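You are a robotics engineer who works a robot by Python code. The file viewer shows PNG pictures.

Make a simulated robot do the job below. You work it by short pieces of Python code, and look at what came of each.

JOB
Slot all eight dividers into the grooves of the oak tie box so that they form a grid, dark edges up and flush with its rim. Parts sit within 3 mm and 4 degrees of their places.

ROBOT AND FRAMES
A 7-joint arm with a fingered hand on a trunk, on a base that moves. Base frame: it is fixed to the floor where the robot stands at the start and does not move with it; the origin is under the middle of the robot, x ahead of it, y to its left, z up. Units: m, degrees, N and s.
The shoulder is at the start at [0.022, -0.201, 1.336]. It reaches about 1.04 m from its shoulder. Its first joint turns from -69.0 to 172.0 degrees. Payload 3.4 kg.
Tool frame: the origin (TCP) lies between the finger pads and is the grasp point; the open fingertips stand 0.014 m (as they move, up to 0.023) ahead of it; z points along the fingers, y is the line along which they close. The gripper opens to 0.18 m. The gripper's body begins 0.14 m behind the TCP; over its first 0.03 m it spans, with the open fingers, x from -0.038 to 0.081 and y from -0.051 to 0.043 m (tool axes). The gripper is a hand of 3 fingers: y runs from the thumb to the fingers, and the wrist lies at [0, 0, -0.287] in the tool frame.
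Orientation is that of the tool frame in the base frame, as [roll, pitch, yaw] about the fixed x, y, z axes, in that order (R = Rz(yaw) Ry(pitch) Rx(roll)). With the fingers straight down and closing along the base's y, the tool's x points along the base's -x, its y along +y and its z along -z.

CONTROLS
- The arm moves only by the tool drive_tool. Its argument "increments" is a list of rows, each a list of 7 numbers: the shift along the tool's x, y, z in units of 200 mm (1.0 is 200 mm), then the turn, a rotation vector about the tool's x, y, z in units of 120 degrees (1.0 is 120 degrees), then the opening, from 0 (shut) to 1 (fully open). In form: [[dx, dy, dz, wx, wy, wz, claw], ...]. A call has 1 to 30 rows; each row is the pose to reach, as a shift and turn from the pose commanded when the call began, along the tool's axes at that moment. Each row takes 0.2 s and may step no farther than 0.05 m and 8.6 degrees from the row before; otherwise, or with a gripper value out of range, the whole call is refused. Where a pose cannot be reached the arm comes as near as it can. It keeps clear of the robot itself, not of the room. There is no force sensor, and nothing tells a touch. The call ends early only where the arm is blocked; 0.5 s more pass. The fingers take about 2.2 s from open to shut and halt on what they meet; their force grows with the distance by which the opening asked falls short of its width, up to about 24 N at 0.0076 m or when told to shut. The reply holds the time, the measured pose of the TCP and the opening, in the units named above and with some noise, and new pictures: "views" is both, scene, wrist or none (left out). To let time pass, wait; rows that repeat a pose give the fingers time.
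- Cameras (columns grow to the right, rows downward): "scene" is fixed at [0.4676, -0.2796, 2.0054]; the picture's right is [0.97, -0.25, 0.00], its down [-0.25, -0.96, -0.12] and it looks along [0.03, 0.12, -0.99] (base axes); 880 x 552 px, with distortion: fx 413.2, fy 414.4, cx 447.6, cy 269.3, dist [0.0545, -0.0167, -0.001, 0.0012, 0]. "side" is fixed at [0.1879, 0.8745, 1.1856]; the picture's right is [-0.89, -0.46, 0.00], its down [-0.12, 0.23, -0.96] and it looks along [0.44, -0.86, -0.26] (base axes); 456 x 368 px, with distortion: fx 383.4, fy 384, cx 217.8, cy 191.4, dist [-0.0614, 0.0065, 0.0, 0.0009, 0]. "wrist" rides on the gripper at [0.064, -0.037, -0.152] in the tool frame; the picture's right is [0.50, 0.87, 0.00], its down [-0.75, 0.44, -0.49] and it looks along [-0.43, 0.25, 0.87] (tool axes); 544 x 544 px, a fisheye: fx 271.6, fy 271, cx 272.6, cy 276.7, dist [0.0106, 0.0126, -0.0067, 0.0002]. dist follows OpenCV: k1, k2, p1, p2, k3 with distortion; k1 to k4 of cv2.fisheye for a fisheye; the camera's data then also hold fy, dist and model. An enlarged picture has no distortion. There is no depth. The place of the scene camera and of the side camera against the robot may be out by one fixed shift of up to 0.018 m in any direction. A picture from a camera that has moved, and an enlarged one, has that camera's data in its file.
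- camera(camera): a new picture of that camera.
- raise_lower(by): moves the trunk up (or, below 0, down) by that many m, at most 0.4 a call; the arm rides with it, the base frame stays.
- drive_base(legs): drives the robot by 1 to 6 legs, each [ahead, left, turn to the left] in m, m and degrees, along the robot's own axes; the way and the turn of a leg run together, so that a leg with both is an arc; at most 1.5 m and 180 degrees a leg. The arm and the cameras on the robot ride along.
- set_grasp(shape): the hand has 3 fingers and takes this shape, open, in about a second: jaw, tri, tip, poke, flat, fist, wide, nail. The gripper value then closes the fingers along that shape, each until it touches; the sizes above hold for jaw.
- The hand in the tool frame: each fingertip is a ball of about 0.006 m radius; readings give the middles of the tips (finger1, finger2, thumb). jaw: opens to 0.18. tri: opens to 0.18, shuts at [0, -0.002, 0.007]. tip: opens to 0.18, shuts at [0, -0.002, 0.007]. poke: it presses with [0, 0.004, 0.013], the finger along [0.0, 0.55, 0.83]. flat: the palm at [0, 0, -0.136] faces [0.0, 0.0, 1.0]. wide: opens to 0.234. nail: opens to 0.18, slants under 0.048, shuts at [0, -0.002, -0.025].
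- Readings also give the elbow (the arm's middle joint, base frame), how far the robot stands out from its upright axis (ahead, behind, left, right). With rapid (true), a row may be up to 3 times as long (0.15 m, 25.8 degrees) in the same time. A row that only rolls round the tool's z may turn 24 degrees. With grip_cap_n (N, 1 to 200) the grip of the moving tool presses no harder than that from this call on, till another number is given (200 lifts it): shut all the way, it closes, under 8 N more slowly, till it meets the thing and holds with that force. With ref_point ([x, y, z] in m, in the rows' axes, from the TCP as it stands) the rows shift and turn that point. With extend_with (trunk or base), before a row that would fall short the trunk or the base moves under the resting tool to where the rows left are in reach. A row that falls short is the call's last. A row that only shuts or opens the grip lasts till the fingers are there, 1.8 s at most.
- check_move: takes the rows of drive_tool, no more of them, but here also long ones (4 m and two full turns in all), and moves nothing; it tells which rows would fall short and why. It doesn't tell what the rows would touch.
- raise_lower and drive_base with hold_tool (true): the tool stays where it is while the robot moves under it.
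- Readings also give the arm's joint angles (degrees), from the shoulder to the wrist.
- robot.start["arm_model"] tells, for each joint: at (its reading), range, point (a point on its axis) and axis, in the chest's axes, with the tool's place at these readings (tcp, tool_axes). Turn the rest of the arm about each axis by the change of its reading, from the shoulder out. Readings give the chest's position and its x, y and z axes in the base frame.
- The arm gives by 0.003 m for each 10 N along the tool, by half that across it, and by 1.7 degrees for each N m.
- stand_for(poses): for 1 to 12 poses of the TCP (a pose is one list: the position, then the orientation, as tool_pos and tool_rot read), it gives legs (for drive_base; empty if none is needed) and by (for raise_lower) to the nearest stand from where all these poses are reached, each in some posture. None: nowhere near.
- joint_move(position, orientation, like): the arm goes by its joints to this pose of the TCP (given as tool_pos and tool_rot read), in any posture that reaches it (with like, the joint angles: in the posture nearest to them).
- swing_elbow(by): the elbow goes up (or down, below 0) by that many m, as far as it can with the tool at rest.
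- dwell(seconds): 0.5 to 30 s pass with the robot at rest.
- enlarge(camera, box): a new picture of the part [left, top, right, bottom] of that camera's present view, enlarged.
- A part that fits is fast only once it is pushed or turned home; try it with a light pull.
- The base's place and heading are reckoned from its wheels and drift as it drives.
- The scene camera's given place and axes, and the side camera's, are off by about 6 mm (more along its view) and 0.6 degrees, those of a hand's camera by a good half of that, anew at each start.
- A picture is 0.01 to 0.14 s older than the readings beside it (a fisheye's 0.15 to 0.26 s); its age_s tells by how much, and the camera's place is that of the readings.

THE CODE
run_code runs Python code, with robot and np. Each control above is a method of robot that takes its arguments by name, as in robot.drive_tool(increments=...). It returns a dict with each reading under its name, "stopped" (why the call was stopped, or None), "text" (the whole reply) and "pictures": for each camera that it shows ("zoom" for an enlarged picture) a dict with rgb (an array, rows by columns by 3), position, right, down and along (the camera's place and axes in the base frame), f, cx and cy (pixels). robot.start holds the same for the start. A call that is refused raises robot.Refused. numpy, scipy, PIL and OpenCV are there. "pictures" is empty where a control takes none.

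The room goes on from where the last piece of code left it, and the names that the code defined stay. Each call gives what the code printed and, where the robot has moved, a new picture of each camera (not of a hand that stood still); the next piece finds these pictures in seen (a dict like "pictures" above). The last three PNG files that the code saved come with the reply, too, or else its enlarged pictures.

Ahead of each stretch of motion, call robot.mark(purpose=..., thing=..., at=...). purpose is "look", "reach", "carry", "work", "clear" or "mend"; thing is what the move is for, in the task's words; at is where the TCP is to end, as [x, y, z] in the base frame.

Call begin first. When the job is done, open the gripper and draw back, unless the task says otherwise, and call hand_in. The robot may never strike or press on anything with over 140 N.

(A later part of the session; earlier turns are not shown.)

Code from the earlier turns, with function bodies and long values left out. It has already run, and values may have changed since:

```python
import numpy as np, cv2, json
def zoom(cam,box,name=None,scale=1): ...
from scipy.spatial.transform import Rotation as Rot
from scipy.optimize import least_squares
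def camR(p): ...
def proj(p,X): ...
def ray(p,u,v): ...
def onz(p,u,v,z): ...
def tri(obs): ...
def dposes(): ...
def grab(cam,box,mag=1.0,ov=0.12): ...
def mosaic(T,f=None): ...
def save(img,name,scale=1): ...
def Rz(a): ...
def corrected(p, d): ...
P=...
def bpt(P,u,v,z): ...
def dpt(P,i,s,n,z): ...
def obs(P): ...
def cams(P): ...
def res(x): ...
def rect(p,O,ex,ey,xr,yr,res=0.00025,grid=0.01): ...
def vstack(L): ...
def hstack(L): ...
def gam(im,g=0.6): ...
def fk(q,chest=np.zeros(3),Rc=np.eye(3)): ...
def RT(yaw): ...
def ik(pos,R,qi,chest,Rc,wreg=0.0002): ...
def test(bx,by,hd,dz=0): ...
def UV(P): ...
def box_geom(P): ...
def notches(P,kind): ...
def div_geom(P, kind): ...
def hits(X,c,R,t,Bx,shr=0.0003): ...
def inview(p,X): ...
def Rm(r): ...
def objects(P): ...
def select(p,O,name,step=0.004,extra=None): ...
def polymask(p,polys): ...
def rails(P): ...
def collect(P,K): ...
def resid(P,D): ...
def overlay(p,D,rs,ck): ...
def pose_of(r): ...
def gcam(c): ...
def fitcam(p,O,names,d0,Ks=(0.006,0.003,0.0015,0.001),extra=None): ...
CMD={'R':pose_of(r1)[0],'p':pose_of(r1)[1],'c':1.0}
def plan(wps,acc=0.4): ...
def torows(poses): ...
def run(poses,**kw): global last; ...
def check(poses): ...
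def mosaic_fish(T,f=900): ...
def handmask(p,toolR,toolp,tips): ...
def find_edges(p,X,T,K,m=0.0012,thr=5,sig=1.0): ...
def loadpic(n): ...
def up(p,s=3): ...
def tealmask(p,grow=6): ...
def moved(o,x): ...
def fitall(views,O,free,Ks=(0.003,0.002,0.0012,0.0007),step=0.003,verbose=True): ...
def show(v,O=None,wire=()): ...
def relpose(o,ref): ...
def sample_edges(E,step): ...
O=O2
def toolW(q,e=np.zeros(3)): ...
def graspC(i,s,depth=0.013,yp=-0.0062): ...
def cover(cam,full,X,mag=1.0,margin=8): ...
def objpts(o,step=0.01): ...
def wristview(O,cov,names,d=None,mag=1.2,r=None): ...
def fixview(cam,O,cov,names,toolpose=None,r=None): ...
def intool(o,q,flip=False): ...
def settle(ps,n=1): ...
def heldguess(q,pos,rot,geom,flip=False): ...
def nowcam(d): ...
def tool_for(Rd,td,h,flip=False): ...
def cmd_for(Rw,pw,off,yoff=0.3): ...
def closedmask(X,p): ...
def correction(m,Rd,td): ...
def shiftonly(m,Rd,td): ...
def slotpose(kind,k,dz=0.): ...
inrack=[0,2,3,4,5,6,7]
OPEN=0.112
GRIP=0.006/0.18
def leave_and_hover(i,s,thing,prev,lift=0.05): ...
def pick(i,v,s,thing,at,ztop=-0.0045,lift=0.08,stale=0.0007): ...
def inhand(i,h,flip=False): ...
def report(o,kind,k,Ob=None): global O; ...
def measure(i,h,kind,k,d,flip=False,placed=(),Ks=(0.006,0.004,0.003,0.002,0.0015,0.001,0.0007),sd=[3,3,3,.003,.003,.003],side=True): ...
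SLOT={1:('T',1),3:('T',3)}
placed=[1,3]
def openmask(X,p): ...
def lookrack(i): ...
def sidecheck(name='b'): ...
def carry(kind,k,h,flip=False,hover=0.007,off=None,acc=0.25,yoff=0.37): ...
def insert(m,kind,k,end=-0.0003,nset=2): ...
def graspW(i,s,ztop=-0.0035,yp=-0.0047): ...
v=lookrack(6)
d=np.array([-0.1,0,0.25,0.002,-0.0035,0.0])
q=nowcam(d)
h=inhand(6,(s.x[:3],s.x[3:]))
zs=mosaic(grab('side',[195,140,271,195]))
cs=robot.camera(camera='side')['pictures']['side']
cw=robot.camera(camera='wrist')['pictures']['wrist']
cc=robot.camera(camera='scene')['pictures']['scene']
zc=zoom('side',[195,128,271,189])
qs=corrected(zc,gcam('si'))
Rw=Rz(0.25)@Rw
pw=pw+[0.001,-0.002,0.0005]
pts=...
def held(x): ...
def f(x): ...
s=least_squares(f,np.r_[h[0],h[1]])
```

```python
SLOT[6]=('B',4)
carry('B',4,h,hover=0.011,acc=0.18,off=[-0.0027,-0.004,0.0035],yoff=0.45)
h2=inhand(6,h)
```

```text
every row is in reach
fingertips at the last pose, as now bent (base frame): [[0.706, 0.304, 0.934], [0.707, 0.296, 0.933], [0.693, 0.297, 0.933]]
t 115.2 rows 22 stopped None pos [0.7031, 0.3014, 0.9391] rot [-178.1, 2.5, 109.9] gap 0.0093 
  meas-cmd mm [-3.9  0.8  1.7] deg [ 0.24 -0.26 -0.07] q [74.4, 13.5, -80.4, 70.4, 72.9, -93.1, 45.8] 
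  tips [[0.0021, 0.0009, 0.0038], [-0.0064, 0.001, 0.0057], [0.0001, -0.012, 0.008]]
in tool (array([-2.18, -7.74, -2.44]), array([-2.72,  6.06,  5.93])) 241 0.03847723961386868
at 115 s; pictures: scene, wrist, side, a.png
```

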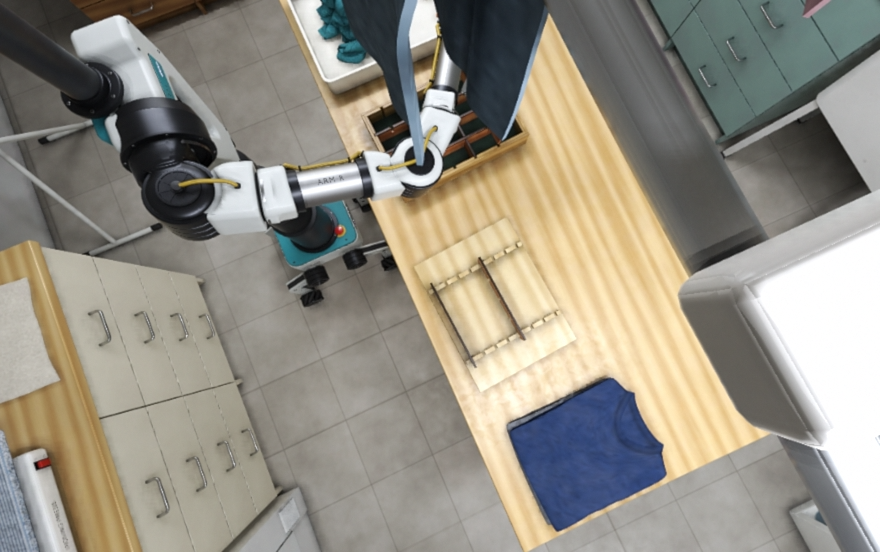

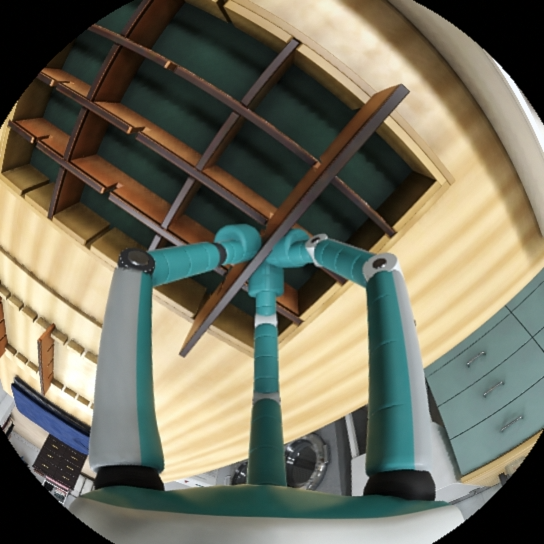

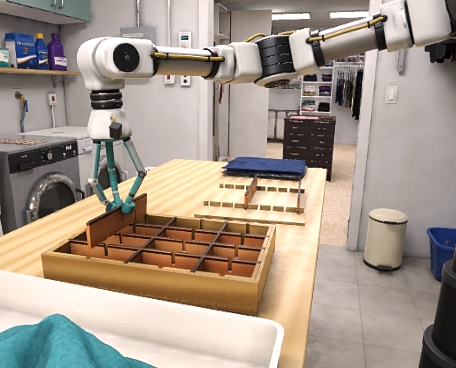

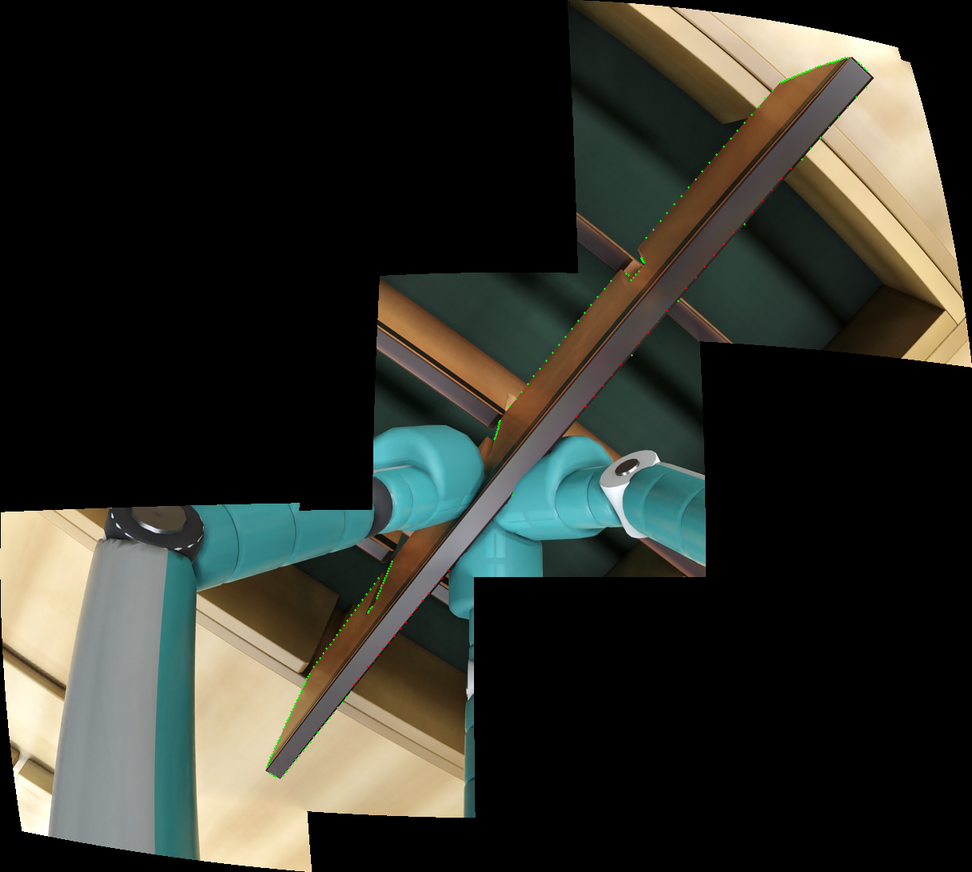

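```python
def measure(i,h,kind,k,d,flip=False,placed=(),Ks=(0.006,0.004,0.003,0.002,0.0015,0.001,0.0007),sd=[3,3,3,.003,.003,.003],side=True):
    d=np.array(d,float); Oh={n:O[n] for n in ['box']+list(placed)}; q=nowcam(d); Oh[i]=heldguess(q,*h,O[i][2],flip)
    vw=wristview(Oh,['box',i],['box'],d=d,mag=1.35); vw['extra']=closedmask
    fitall([vw],Oh,{},Ks=Ks[:5],step=0.005,verbose=False); Oh[i]=heldguess(vw['q'],*h,O[i][2],flip)
    vw['names']=['box',i]
    O2=fitall([vw],Oh,{i:sd},Ks=Ks[2:])
    h2=intool(O2[i],vw['q'],flip); print('in tool',h2); report(O2[i],kind,k)
    print('TCP-CMD',toolW(vw['q'])[1]-CMD['p'],Rot.from_matrix(toolW(vw['q'])[0]@CMD['R'].T).as_rotvec(degrees=True))
    save(show(vw),'a',0.7); O3=None
    if side:
        vs=fixview('side',O2,[i],[i],toolW(vw['q']))
        O3=fitall([vs],O2,{i:[0.5,0.5,0.5,.00003,.002,.002]},Ks=(0.003,0.002,0.0015,0.001,0.0007),verbose=False); print('side check'); report(O3[i],kind,k); save(show(vs),'b',1.2)
    return dict(h=h2,O=O2,vw=vw,pose=O2[i],d=vw['d'],O3=O3)
m=measure(6,h2,'B',4,[0,-0.1,0.25,0,-0.005,0.002],placed=placed)
```

```text
view 0 d [-0.0636 -0.0324  0.2844 -0.0012 -0.0045  0.0015] [('box', 780, 0.05), (6, 240, 0.08)]
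in tool (array([-2.55, -7.89, -1.92]), array([-2.94,  5.96,  5.88]))
  vs slot (array([-0.75,  2.81, 59.92]), array([-0.86, -3.49,  1.59])) ends [array([ 2.02,  5.63, 67.61]), array([ 2.59, -1.44, 52.42])]
TCP-CMD [-0.0041 -0.0039  0.0031] [ 0.2777 -0.1618  0.3088]
side check
  vs slot (array([-0.77,  2.58, 60.31]), array([-0.79, -3.48,  1.53])) ends [array([ 2.  ,  5.32, 67.98]), array([ 2.55, -1.46, 52.83])]
at 115 s; pictures: a.png, b.png
```

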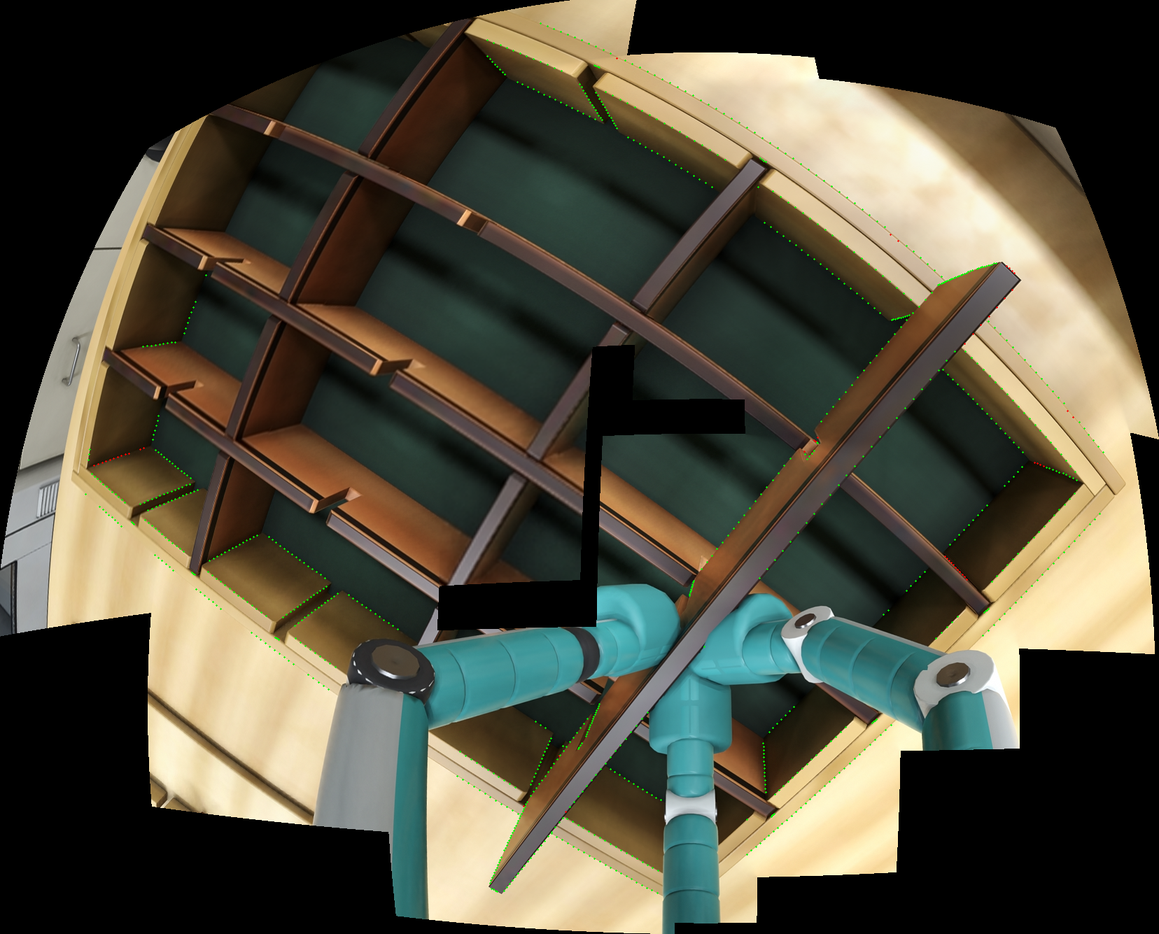

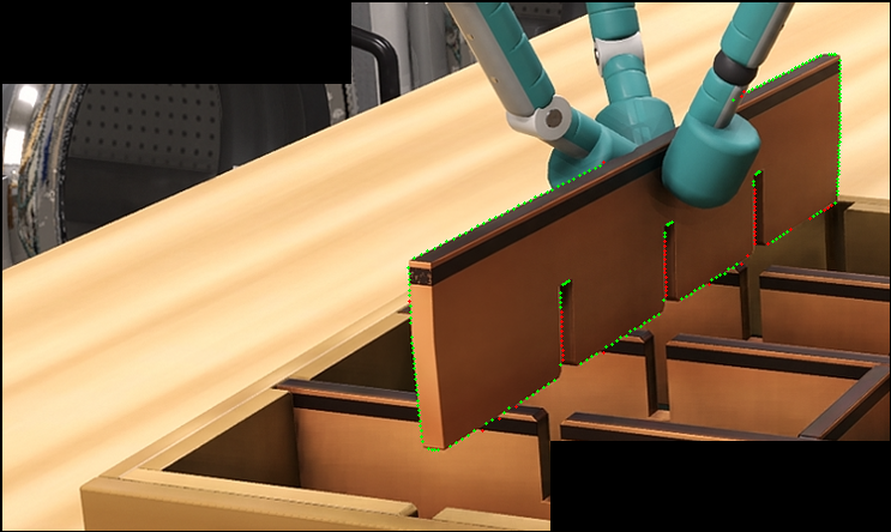

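```python
R,p=correction(m,*slotpose('B',4,0.054))
run(settle(plan([dict(p=p,R=R,v=0.004)],acc=0.15),2))
m=measure(6,m['h'],'B',4,m['d'],placed=placed)
```

```text
t 116.5 rows 6 stopped None pos [0.7066, 0.3035, 0.9333] rot [-176.5, 5.8, 108.8] gap 0.0092 
  meas-cmd mm [-3.1  1.9  2.2] deg [0.19 0.08 0.31] q [74.9, 9.9, -82.1, 65.1, 72.2, -94.8, 45.9] 
  tips [[0.0021, 0.0009, 0.0038], [-0.0064, 0.001, 0.0057], [0.0001, -0.012, 0.008]]
 view 0 d [ 0.073   0.0277  0.1906 -0.0015 -0.0058  0.0011] [('box', 770, 0.05), (6, 242, 0.04)]
in tool (array([-2.11, -7.64, -2.21]), array([-2.64,  5.93,  5.85]))
  vs slot (array([ 0.3 , -0.03, 54.62]), array([0.54, 0.06, 0.31])) ends [array([ 0.25,  1.12, 54.49]), array([ 0.22, -0.24, 54.76])]
TCP-CMD [-0.0042 -0.0041  0.0035] [0.1996 0.0757 0.6209]
side check
  vs slot (array([ 0.3 , -0.27, 54.84]), array([0.37, 0.1 , 0.39])) ends [array([ 0.21,  0.92, 54.63]), array([ 0.19, -0.8 , 55.07])]
at 117 s; pictures: scene, wrist, side, a.png, b.png
```

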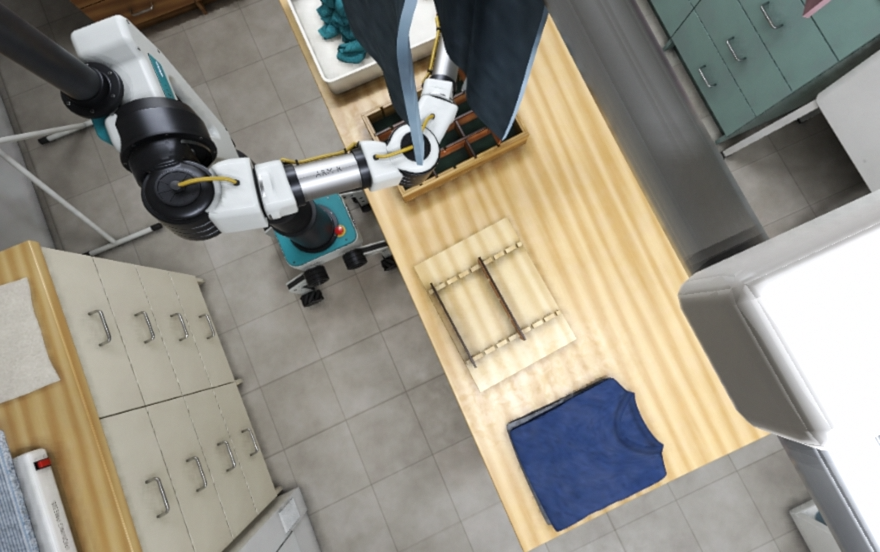

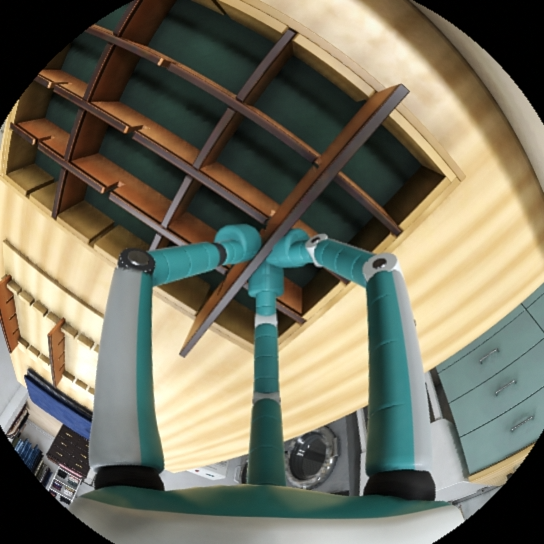

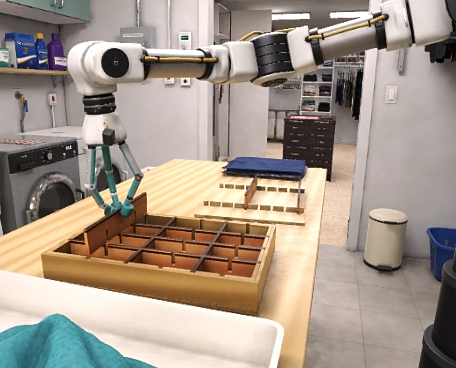

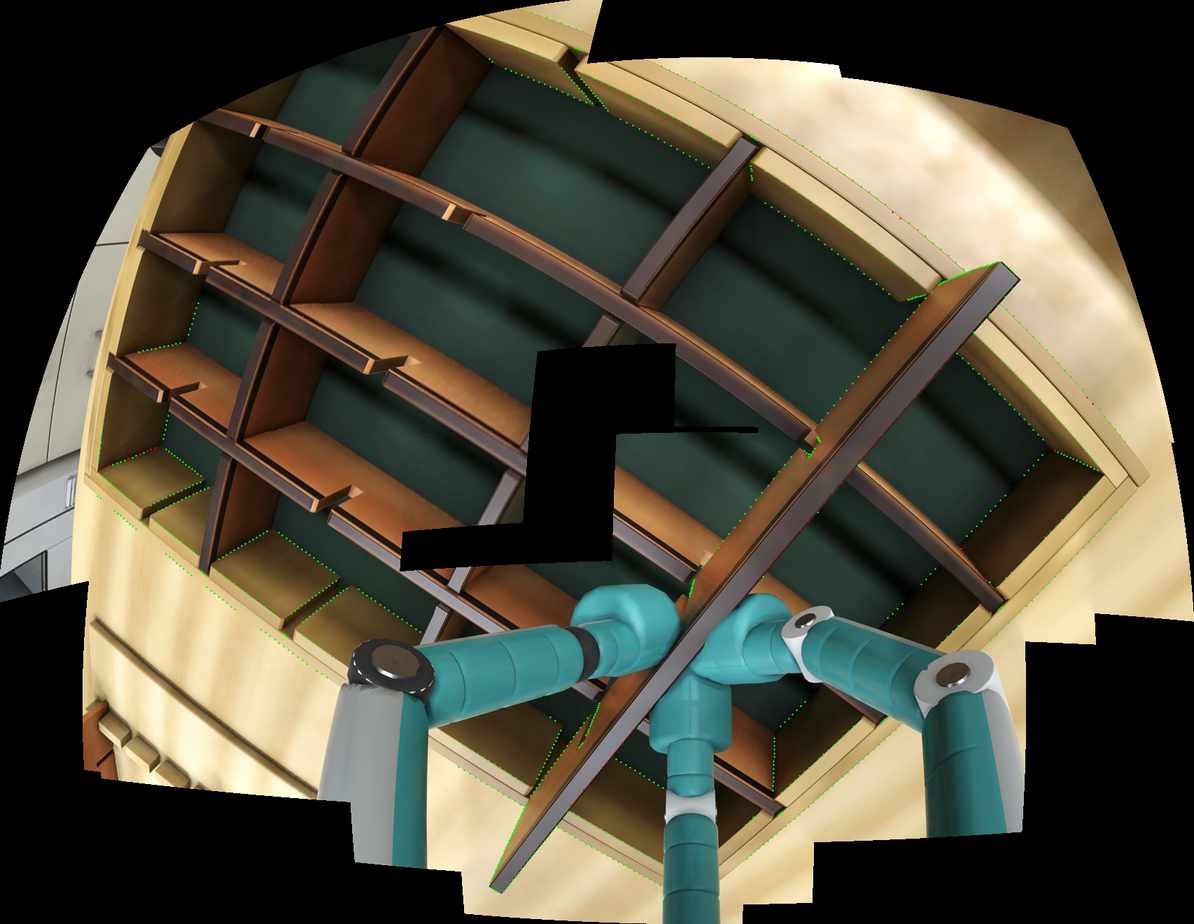

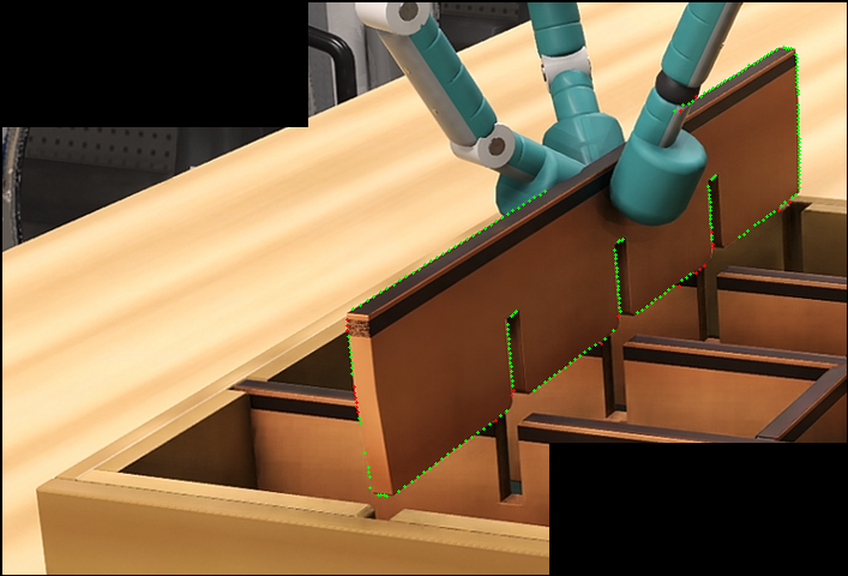

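```python
insert(m,'B',4,end=0.0200,nset=2)
m=measure(6,m['h'],'B',4,m['d'],placed=placed)
```

```text
t 118.8 rows 10 stopped None pos [0.7074, 0.3022, 0.8992] rot [-177.0, 6.1, 108.2] gap 0.0095 
  meas-cmd mm [-2.4  0.9  2.6] deg [-0.12  0.02  0.08] q [72.4, 9.1, -83.1, 62.9, 70.0, -91.9, 45.5] 
  tips [[0.0026, 0.0002, 0.0045], [-0.0064, 0.001, 0.0057], [0.0001, -0.012, 0.008]]
 view 0 d [ 0.0227 -0.0141  0.2353 -0.001  -0.0049  0.0021] [('box', 693, 0.05), (6, 207, 0.05)]
in tool (array([-2.  , -7.74, -1.15]), array([-2.96,  6.16,  5.67]))
  vs slot (array([-0.12, -0.37, 18.94]), array([-0.19,  0.07,  0.05])) ends [array([-0.17, -0.43, 18.79]), array([-0.19, -0.64, 19.09])]
TCP-CMD [-0.0037 -0.0042  0.0034] [-0.1354  0.1026  0.478 ]
side check
  vs slot (array([-0.12, -0.82, 19.86]), array([2.26, 0.06, 0.14])) ends [array([-0.17,  1.47, 19.77]), array([-0.19,  0.84, 20.03])]
at 119 s; pictures: scene, wrist, side, a.png, b.png
```

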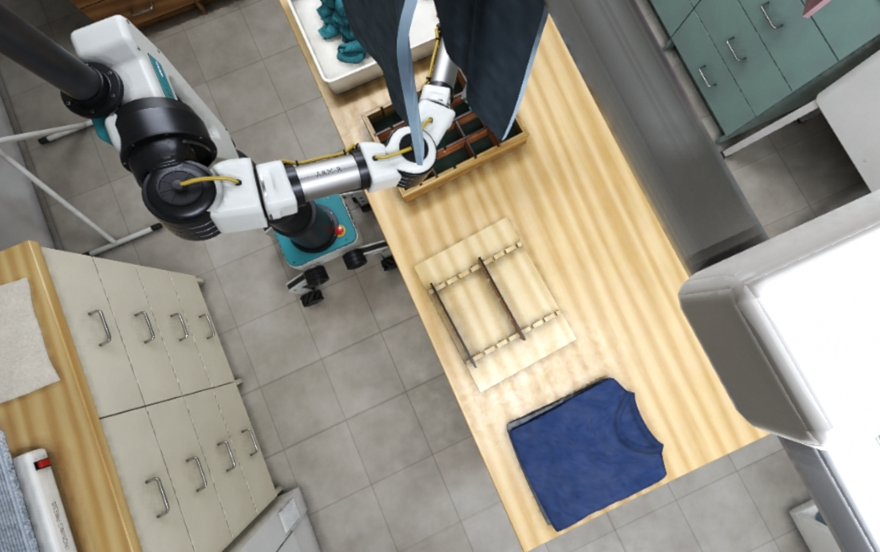

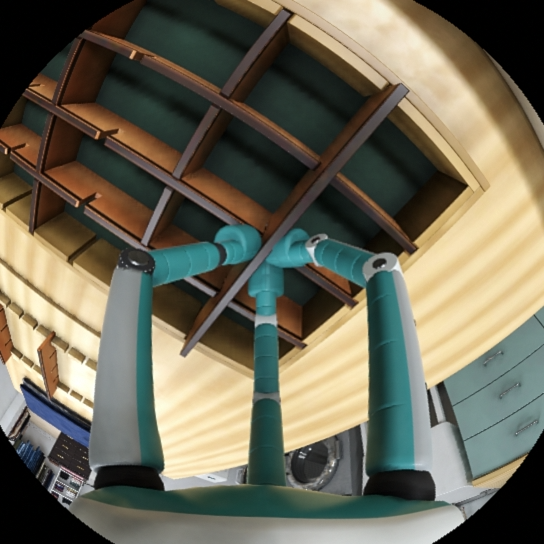

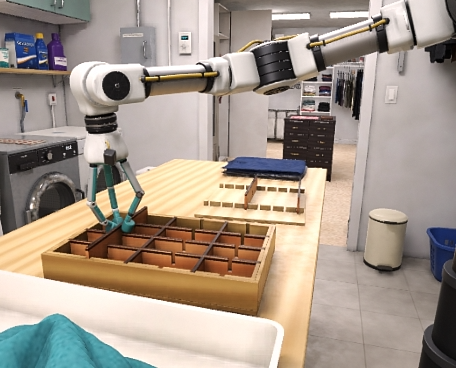

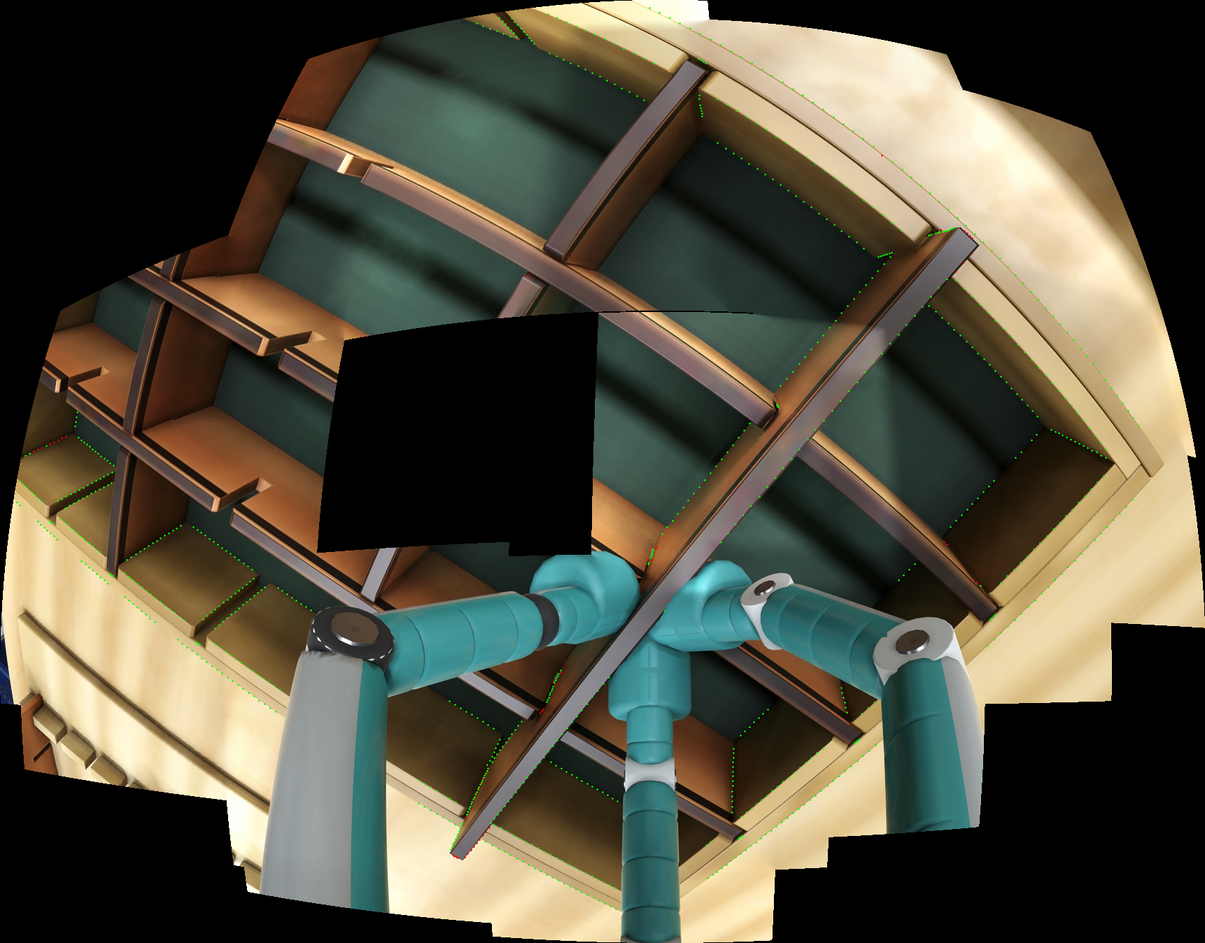

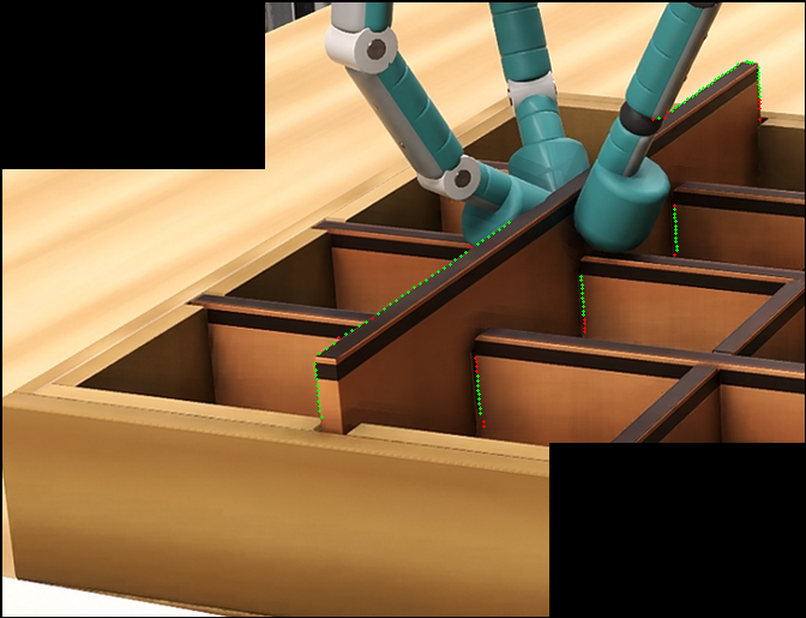

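```python
robot.mark(purpose='clear',thing='first short divider with bottom notches',at=[float(x) for x in CMD['p']+[0,0,0.03]])
run([(CMD['R'],CMD['p'],OPEN)])
O[6]=(*slotpose('B',4),O[6][2]); placed.append(6); inrack.remove(6)
save(mosaic(grab('side',[60,195,170,275]))['rgb'],'a',1.8)
```

```text
t 120.1 rows 1 stopped None pos [0.7074, 0.3021, 0.8993] rot [-177.0, 6.1, 108.2] gap 0.0203 
  meas-cmd mm [-2.4  0.8  2.7] deg [-0.12  0.02  0.08] q [72.4, 9.1, -83.0, 62.9, 70.0, -91.9, 45.5] 
  tips [[0.0126, 0.0063, 0.0073], [-0.0136, 0.0086, 0.0068], [0.001, -0.016, 0.007]]
at 120 s; pictures: scene, wrist, side, a.png
```

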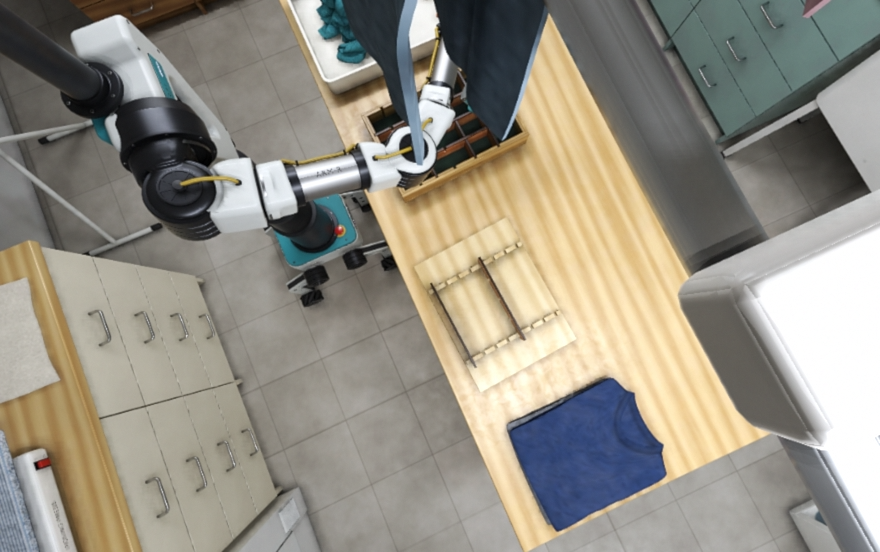

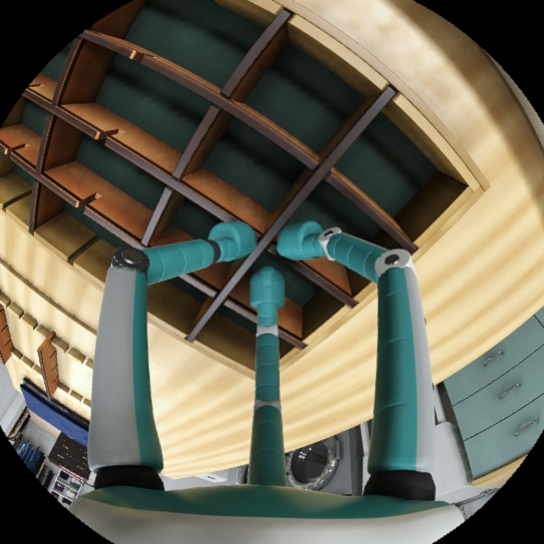

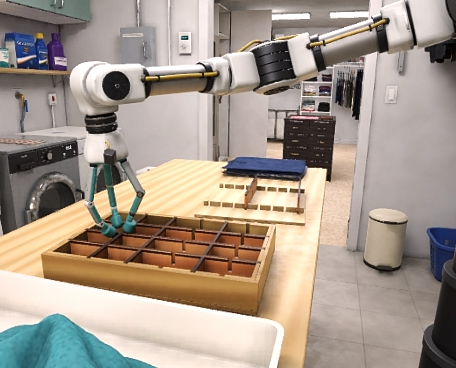

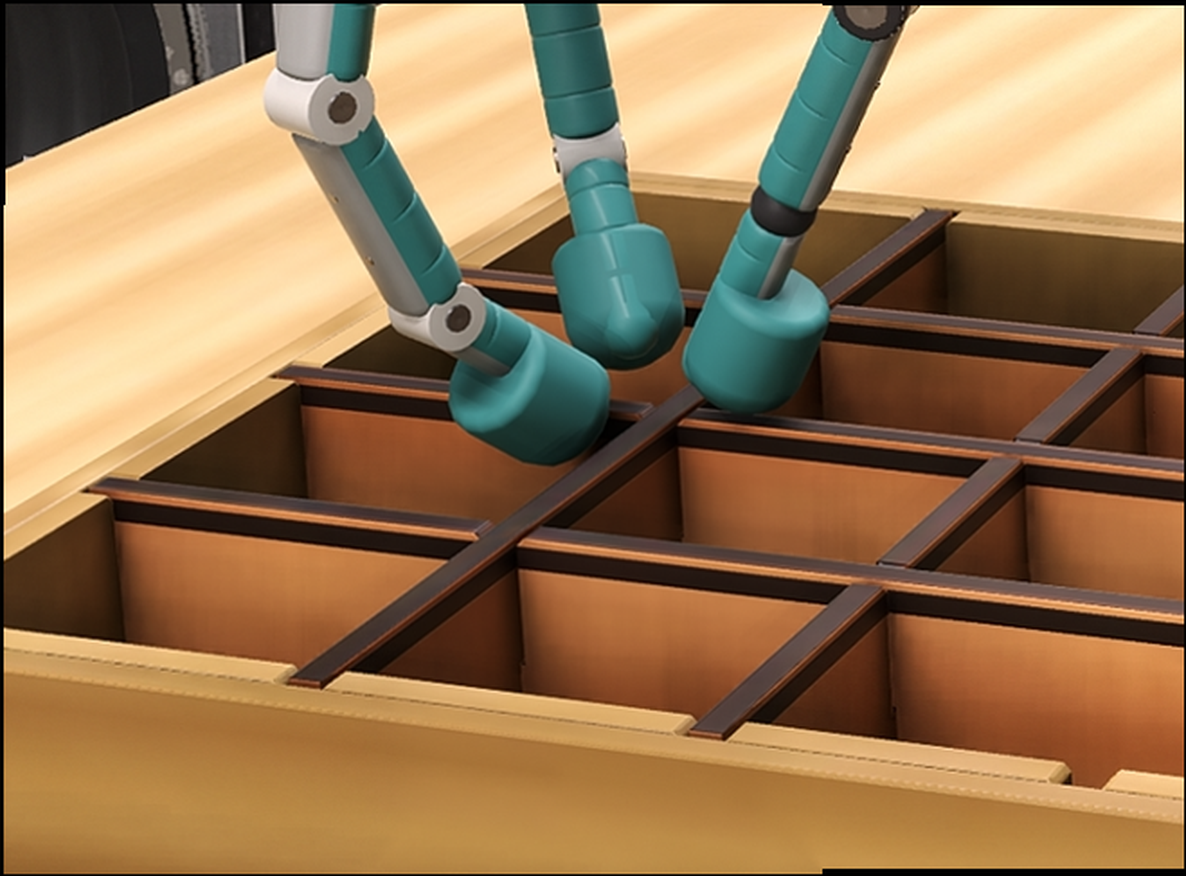

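```python
def graspW(i,s,ztop=-0.0045,yp=-0.0040):
    Rd,td,_=O[i]; x=Rd[:,0]*(-1 if i==7 else 1); R=RT(np.degrees(np.arctan2(x[1],x[0])))
    return R,td+R[:,0]*s-R[:,1]*yp+[0,0,ztop+0.0012]
def hover(i,s,thing):
    R,p=cmd_for(*graspW(i,s),np.array([0.0003,-0.003,0.0025]),0.35)
    robot.mark(purpose='reach',thing=thing,at=[float(x) for x in p])
    ps=plan([dict(p=[CMD['p'][0],CMD['p'][1],0.93],R=CMD['R'],v=0.025,blend=0.02),dict(p=[p[0],p[1],0.93],R=R,blend=0.022),dict(p=p+[0,0,0.028],v=0.01)],acc=0.35)
    return run(settle(ps,1))
hover(4,0.0,'second short divider with bottom notches')
v=lookrack(4)
```

```text
t 124.2 rows 19 stopped None pos [0.6249, -0.2421, 0.9045] rot [179.9, 0.1, 103.8] gap 0.0206 
  meas-cmd mm [-2.1  1.7  2.5] deg [-0.07 -0.12  0.16] q [61.6, 76.0, -76.2, 93.9, 81.6, -76.2, 14.5] 
  tips [[0.0141, 0.0078, 0.007], [-0.0136, 0.0086, 0.0068], [0.001, -0.016, 0.007]]
 view 0 d [ 0.003  -0.2208  0.276   0.0014 -0.0033  0.0038] [(0, 276, 0.04), (4, 200, 0.04)]
in tool (array([-0.7 , -4.01, 27.95]), array([0.15, 0.07, 0.17])) TCP-CMD [ 0.     -0.0023  0.0058] TCP-read [ 0.0021 -0.004   0.0033]
at 124 s; pictures: scene, wrist, side, a.png
```

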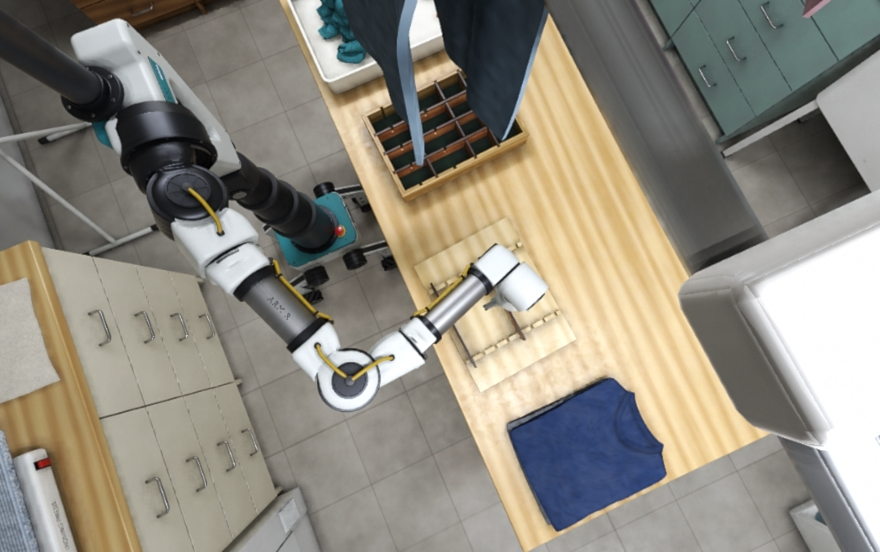

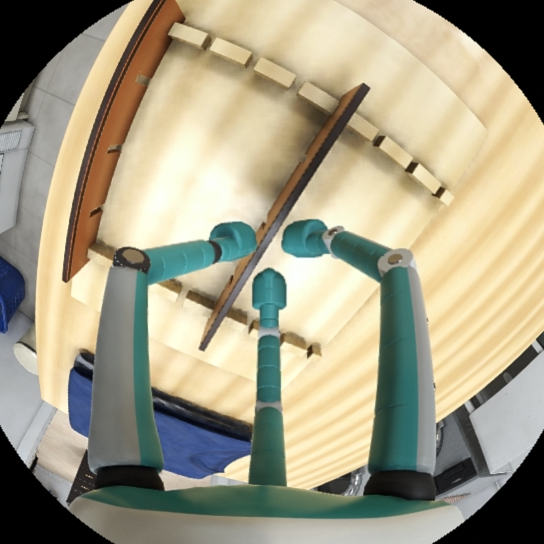

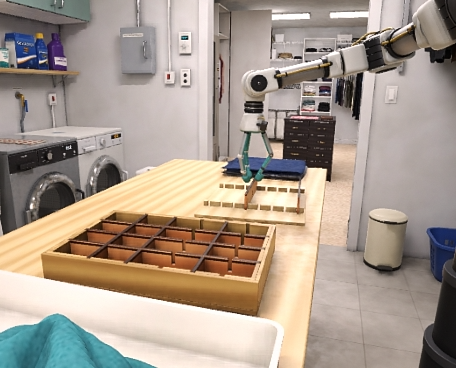

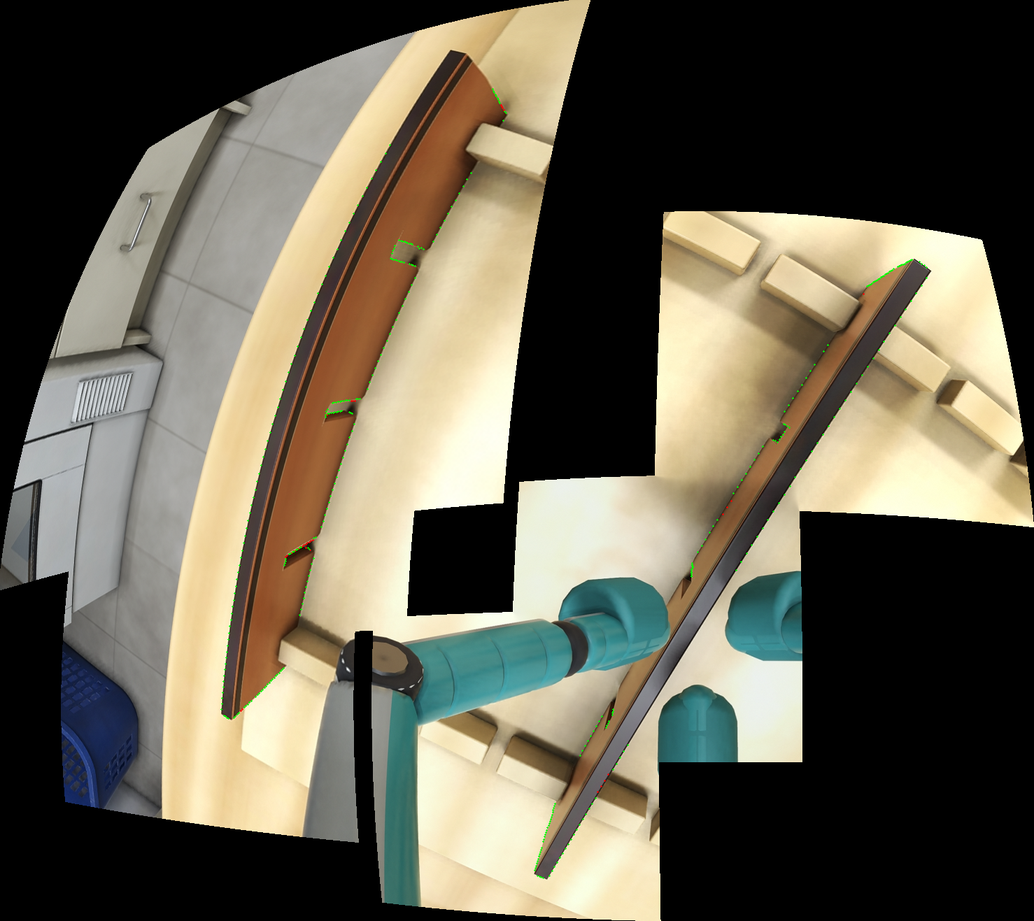

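```python
p=CMD['p']+[0,-0.0004,-0.0288]
run(settle(plan([dict(p=p,v=0.01)]),1))
v=lookrack(4)
```

```text
t 125.3 rows 5 stopped None pos [0.6249, -0.2433, 0.8748] rot [179.9, 0.0, 103.8] gap 0.0206 
  meas-cmd mm [-2.1  0.9  1.6] deg [ 0.02 -0.1   0.16] q [59.1, 74.6, -77.0, 91.9, 80.7, -73.1, 14.1] 
  tips [[0.0141, 0.0078, 0.007], [-0.0136, 0.0086, 0.0068], [0.001, -0.016, 0.007]]
 view 0 d [-0.1073 -0.1437  0.3606  0.0018 -0.0031  0.0042] [(0, 257, 0.06), (4, 202, 0.03)]
in tool (array([-0.02, -3.84, -1.27]), array([0.1 , 0.11, 0.24])) TCP-CMD [ 0.0001 -0.0026  0.0053] TCP-read [ 0.0022 -0.0035  0.0038]
at 125 s; pictures: scene, wrist, side, a.png
```

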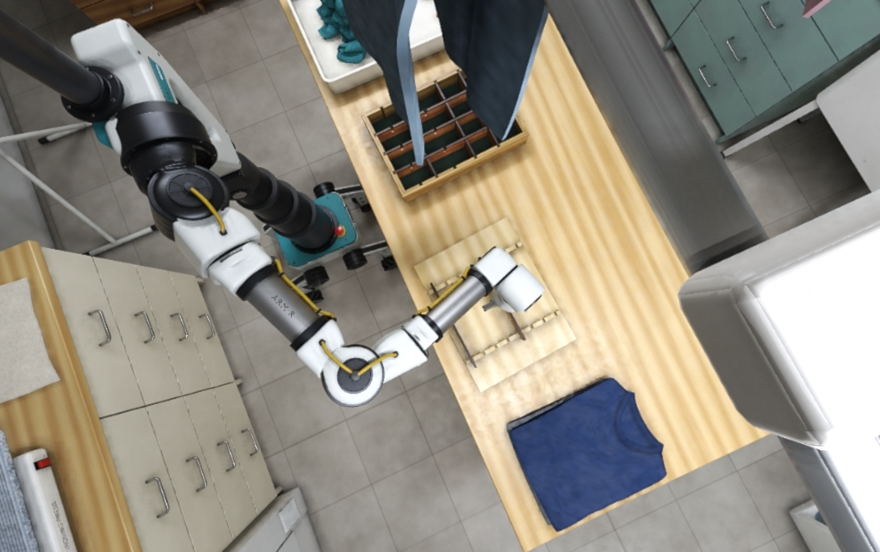

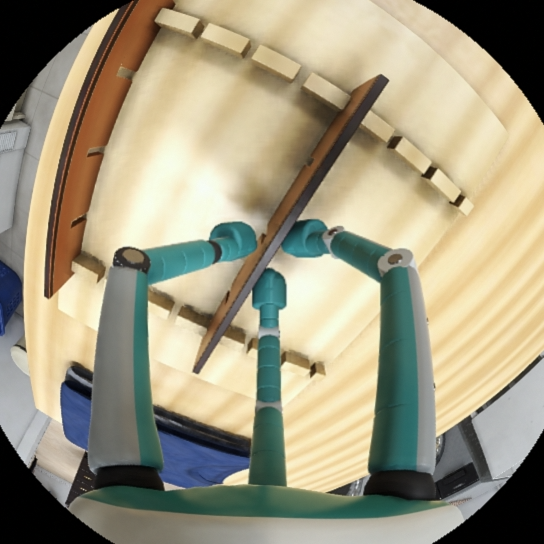

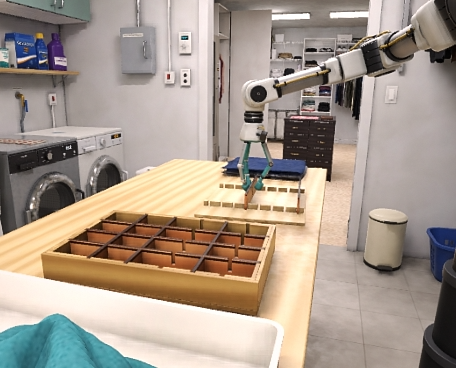

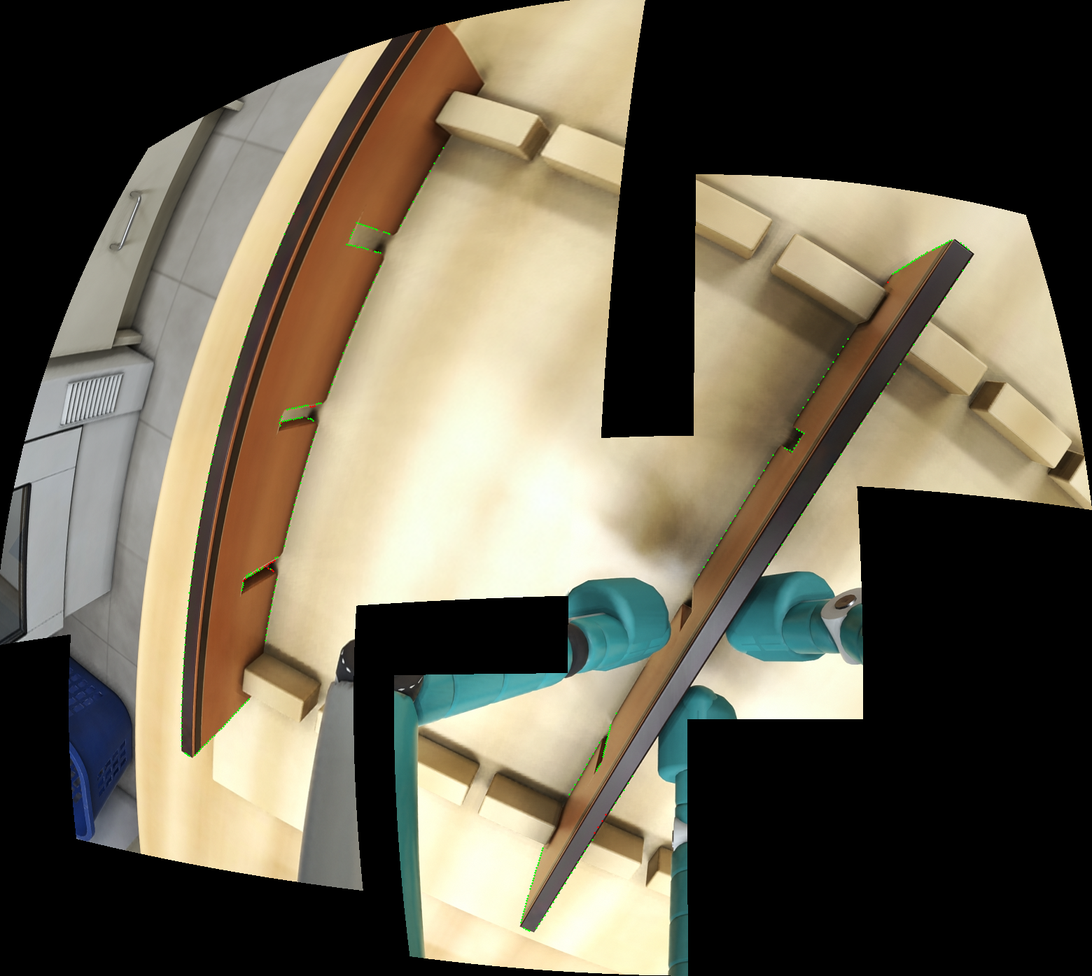

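```python
def close_lift(thing,at,lift=0.08):
    p=CMD['p'].copy(); run([(CMD['R'],p,GRIP)])
    assert not last['stopped'] and 0.006<last['finger_gap']<0.016,last['text']
    robot.mark(purpose='carry',thing=thing,at=[float(x) for x in at])
    run(plan([dict(p=p+[0,0,0.022],v=0.006),dict(p=p+[0,0,lift],v=0.02)],acc=0.2))
close_lift('second short divider with bottom notches',bpt(P,P['u3'],0,0)+[0.002,0.005,0.017])
h=inhand(4,(np.array([-0.5,-4.2,-4.5]),np.array([-0.8,0,-0.3])))
```

```text
t 126.6 rows 1 stopped None pos [0.6248, -0.2435, 0.8749] rot [179.8, 0.1, 103.8] gap 0.0114 
  meas-cmd mm [-2.2  0.7  1.7] deg [-0.05 -0.22  0.16] q [59.1, 74.6, -77.0, 91.9, 80.6, -73.0, 14.1] 
  tips [[0.0042, 0.0053, 0.0054], [-0.0035, 0.0052, 0.0044], [0.0004, -0.0076, 0.0061]]
t 128.8 rows 9 stopped None pos [0.6264, -0.2452, 0.9552] rot [-179.8, -0.2, 103.8] gap 0.0105 
  meas-cmd mm [-0.6 -1.   2. ] deg [0.15 0.24 0.16] q [64.2, 77.4, -72.3, 95.8, 83.5, -82.9, 14.3] 
  tips [[0.0042, 0.0053, 0.0054], [-0.0035, 0.0043, 0.005], [0.0001, -0.0097, 0.0057]]
in tool (array([-0.38, -4.06, -4.67]), array([-1.8 ,  0.45,  0.65])) 243 0.010758893344652444
at 129 s; pictures: scene, wrist, side, a.png
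```

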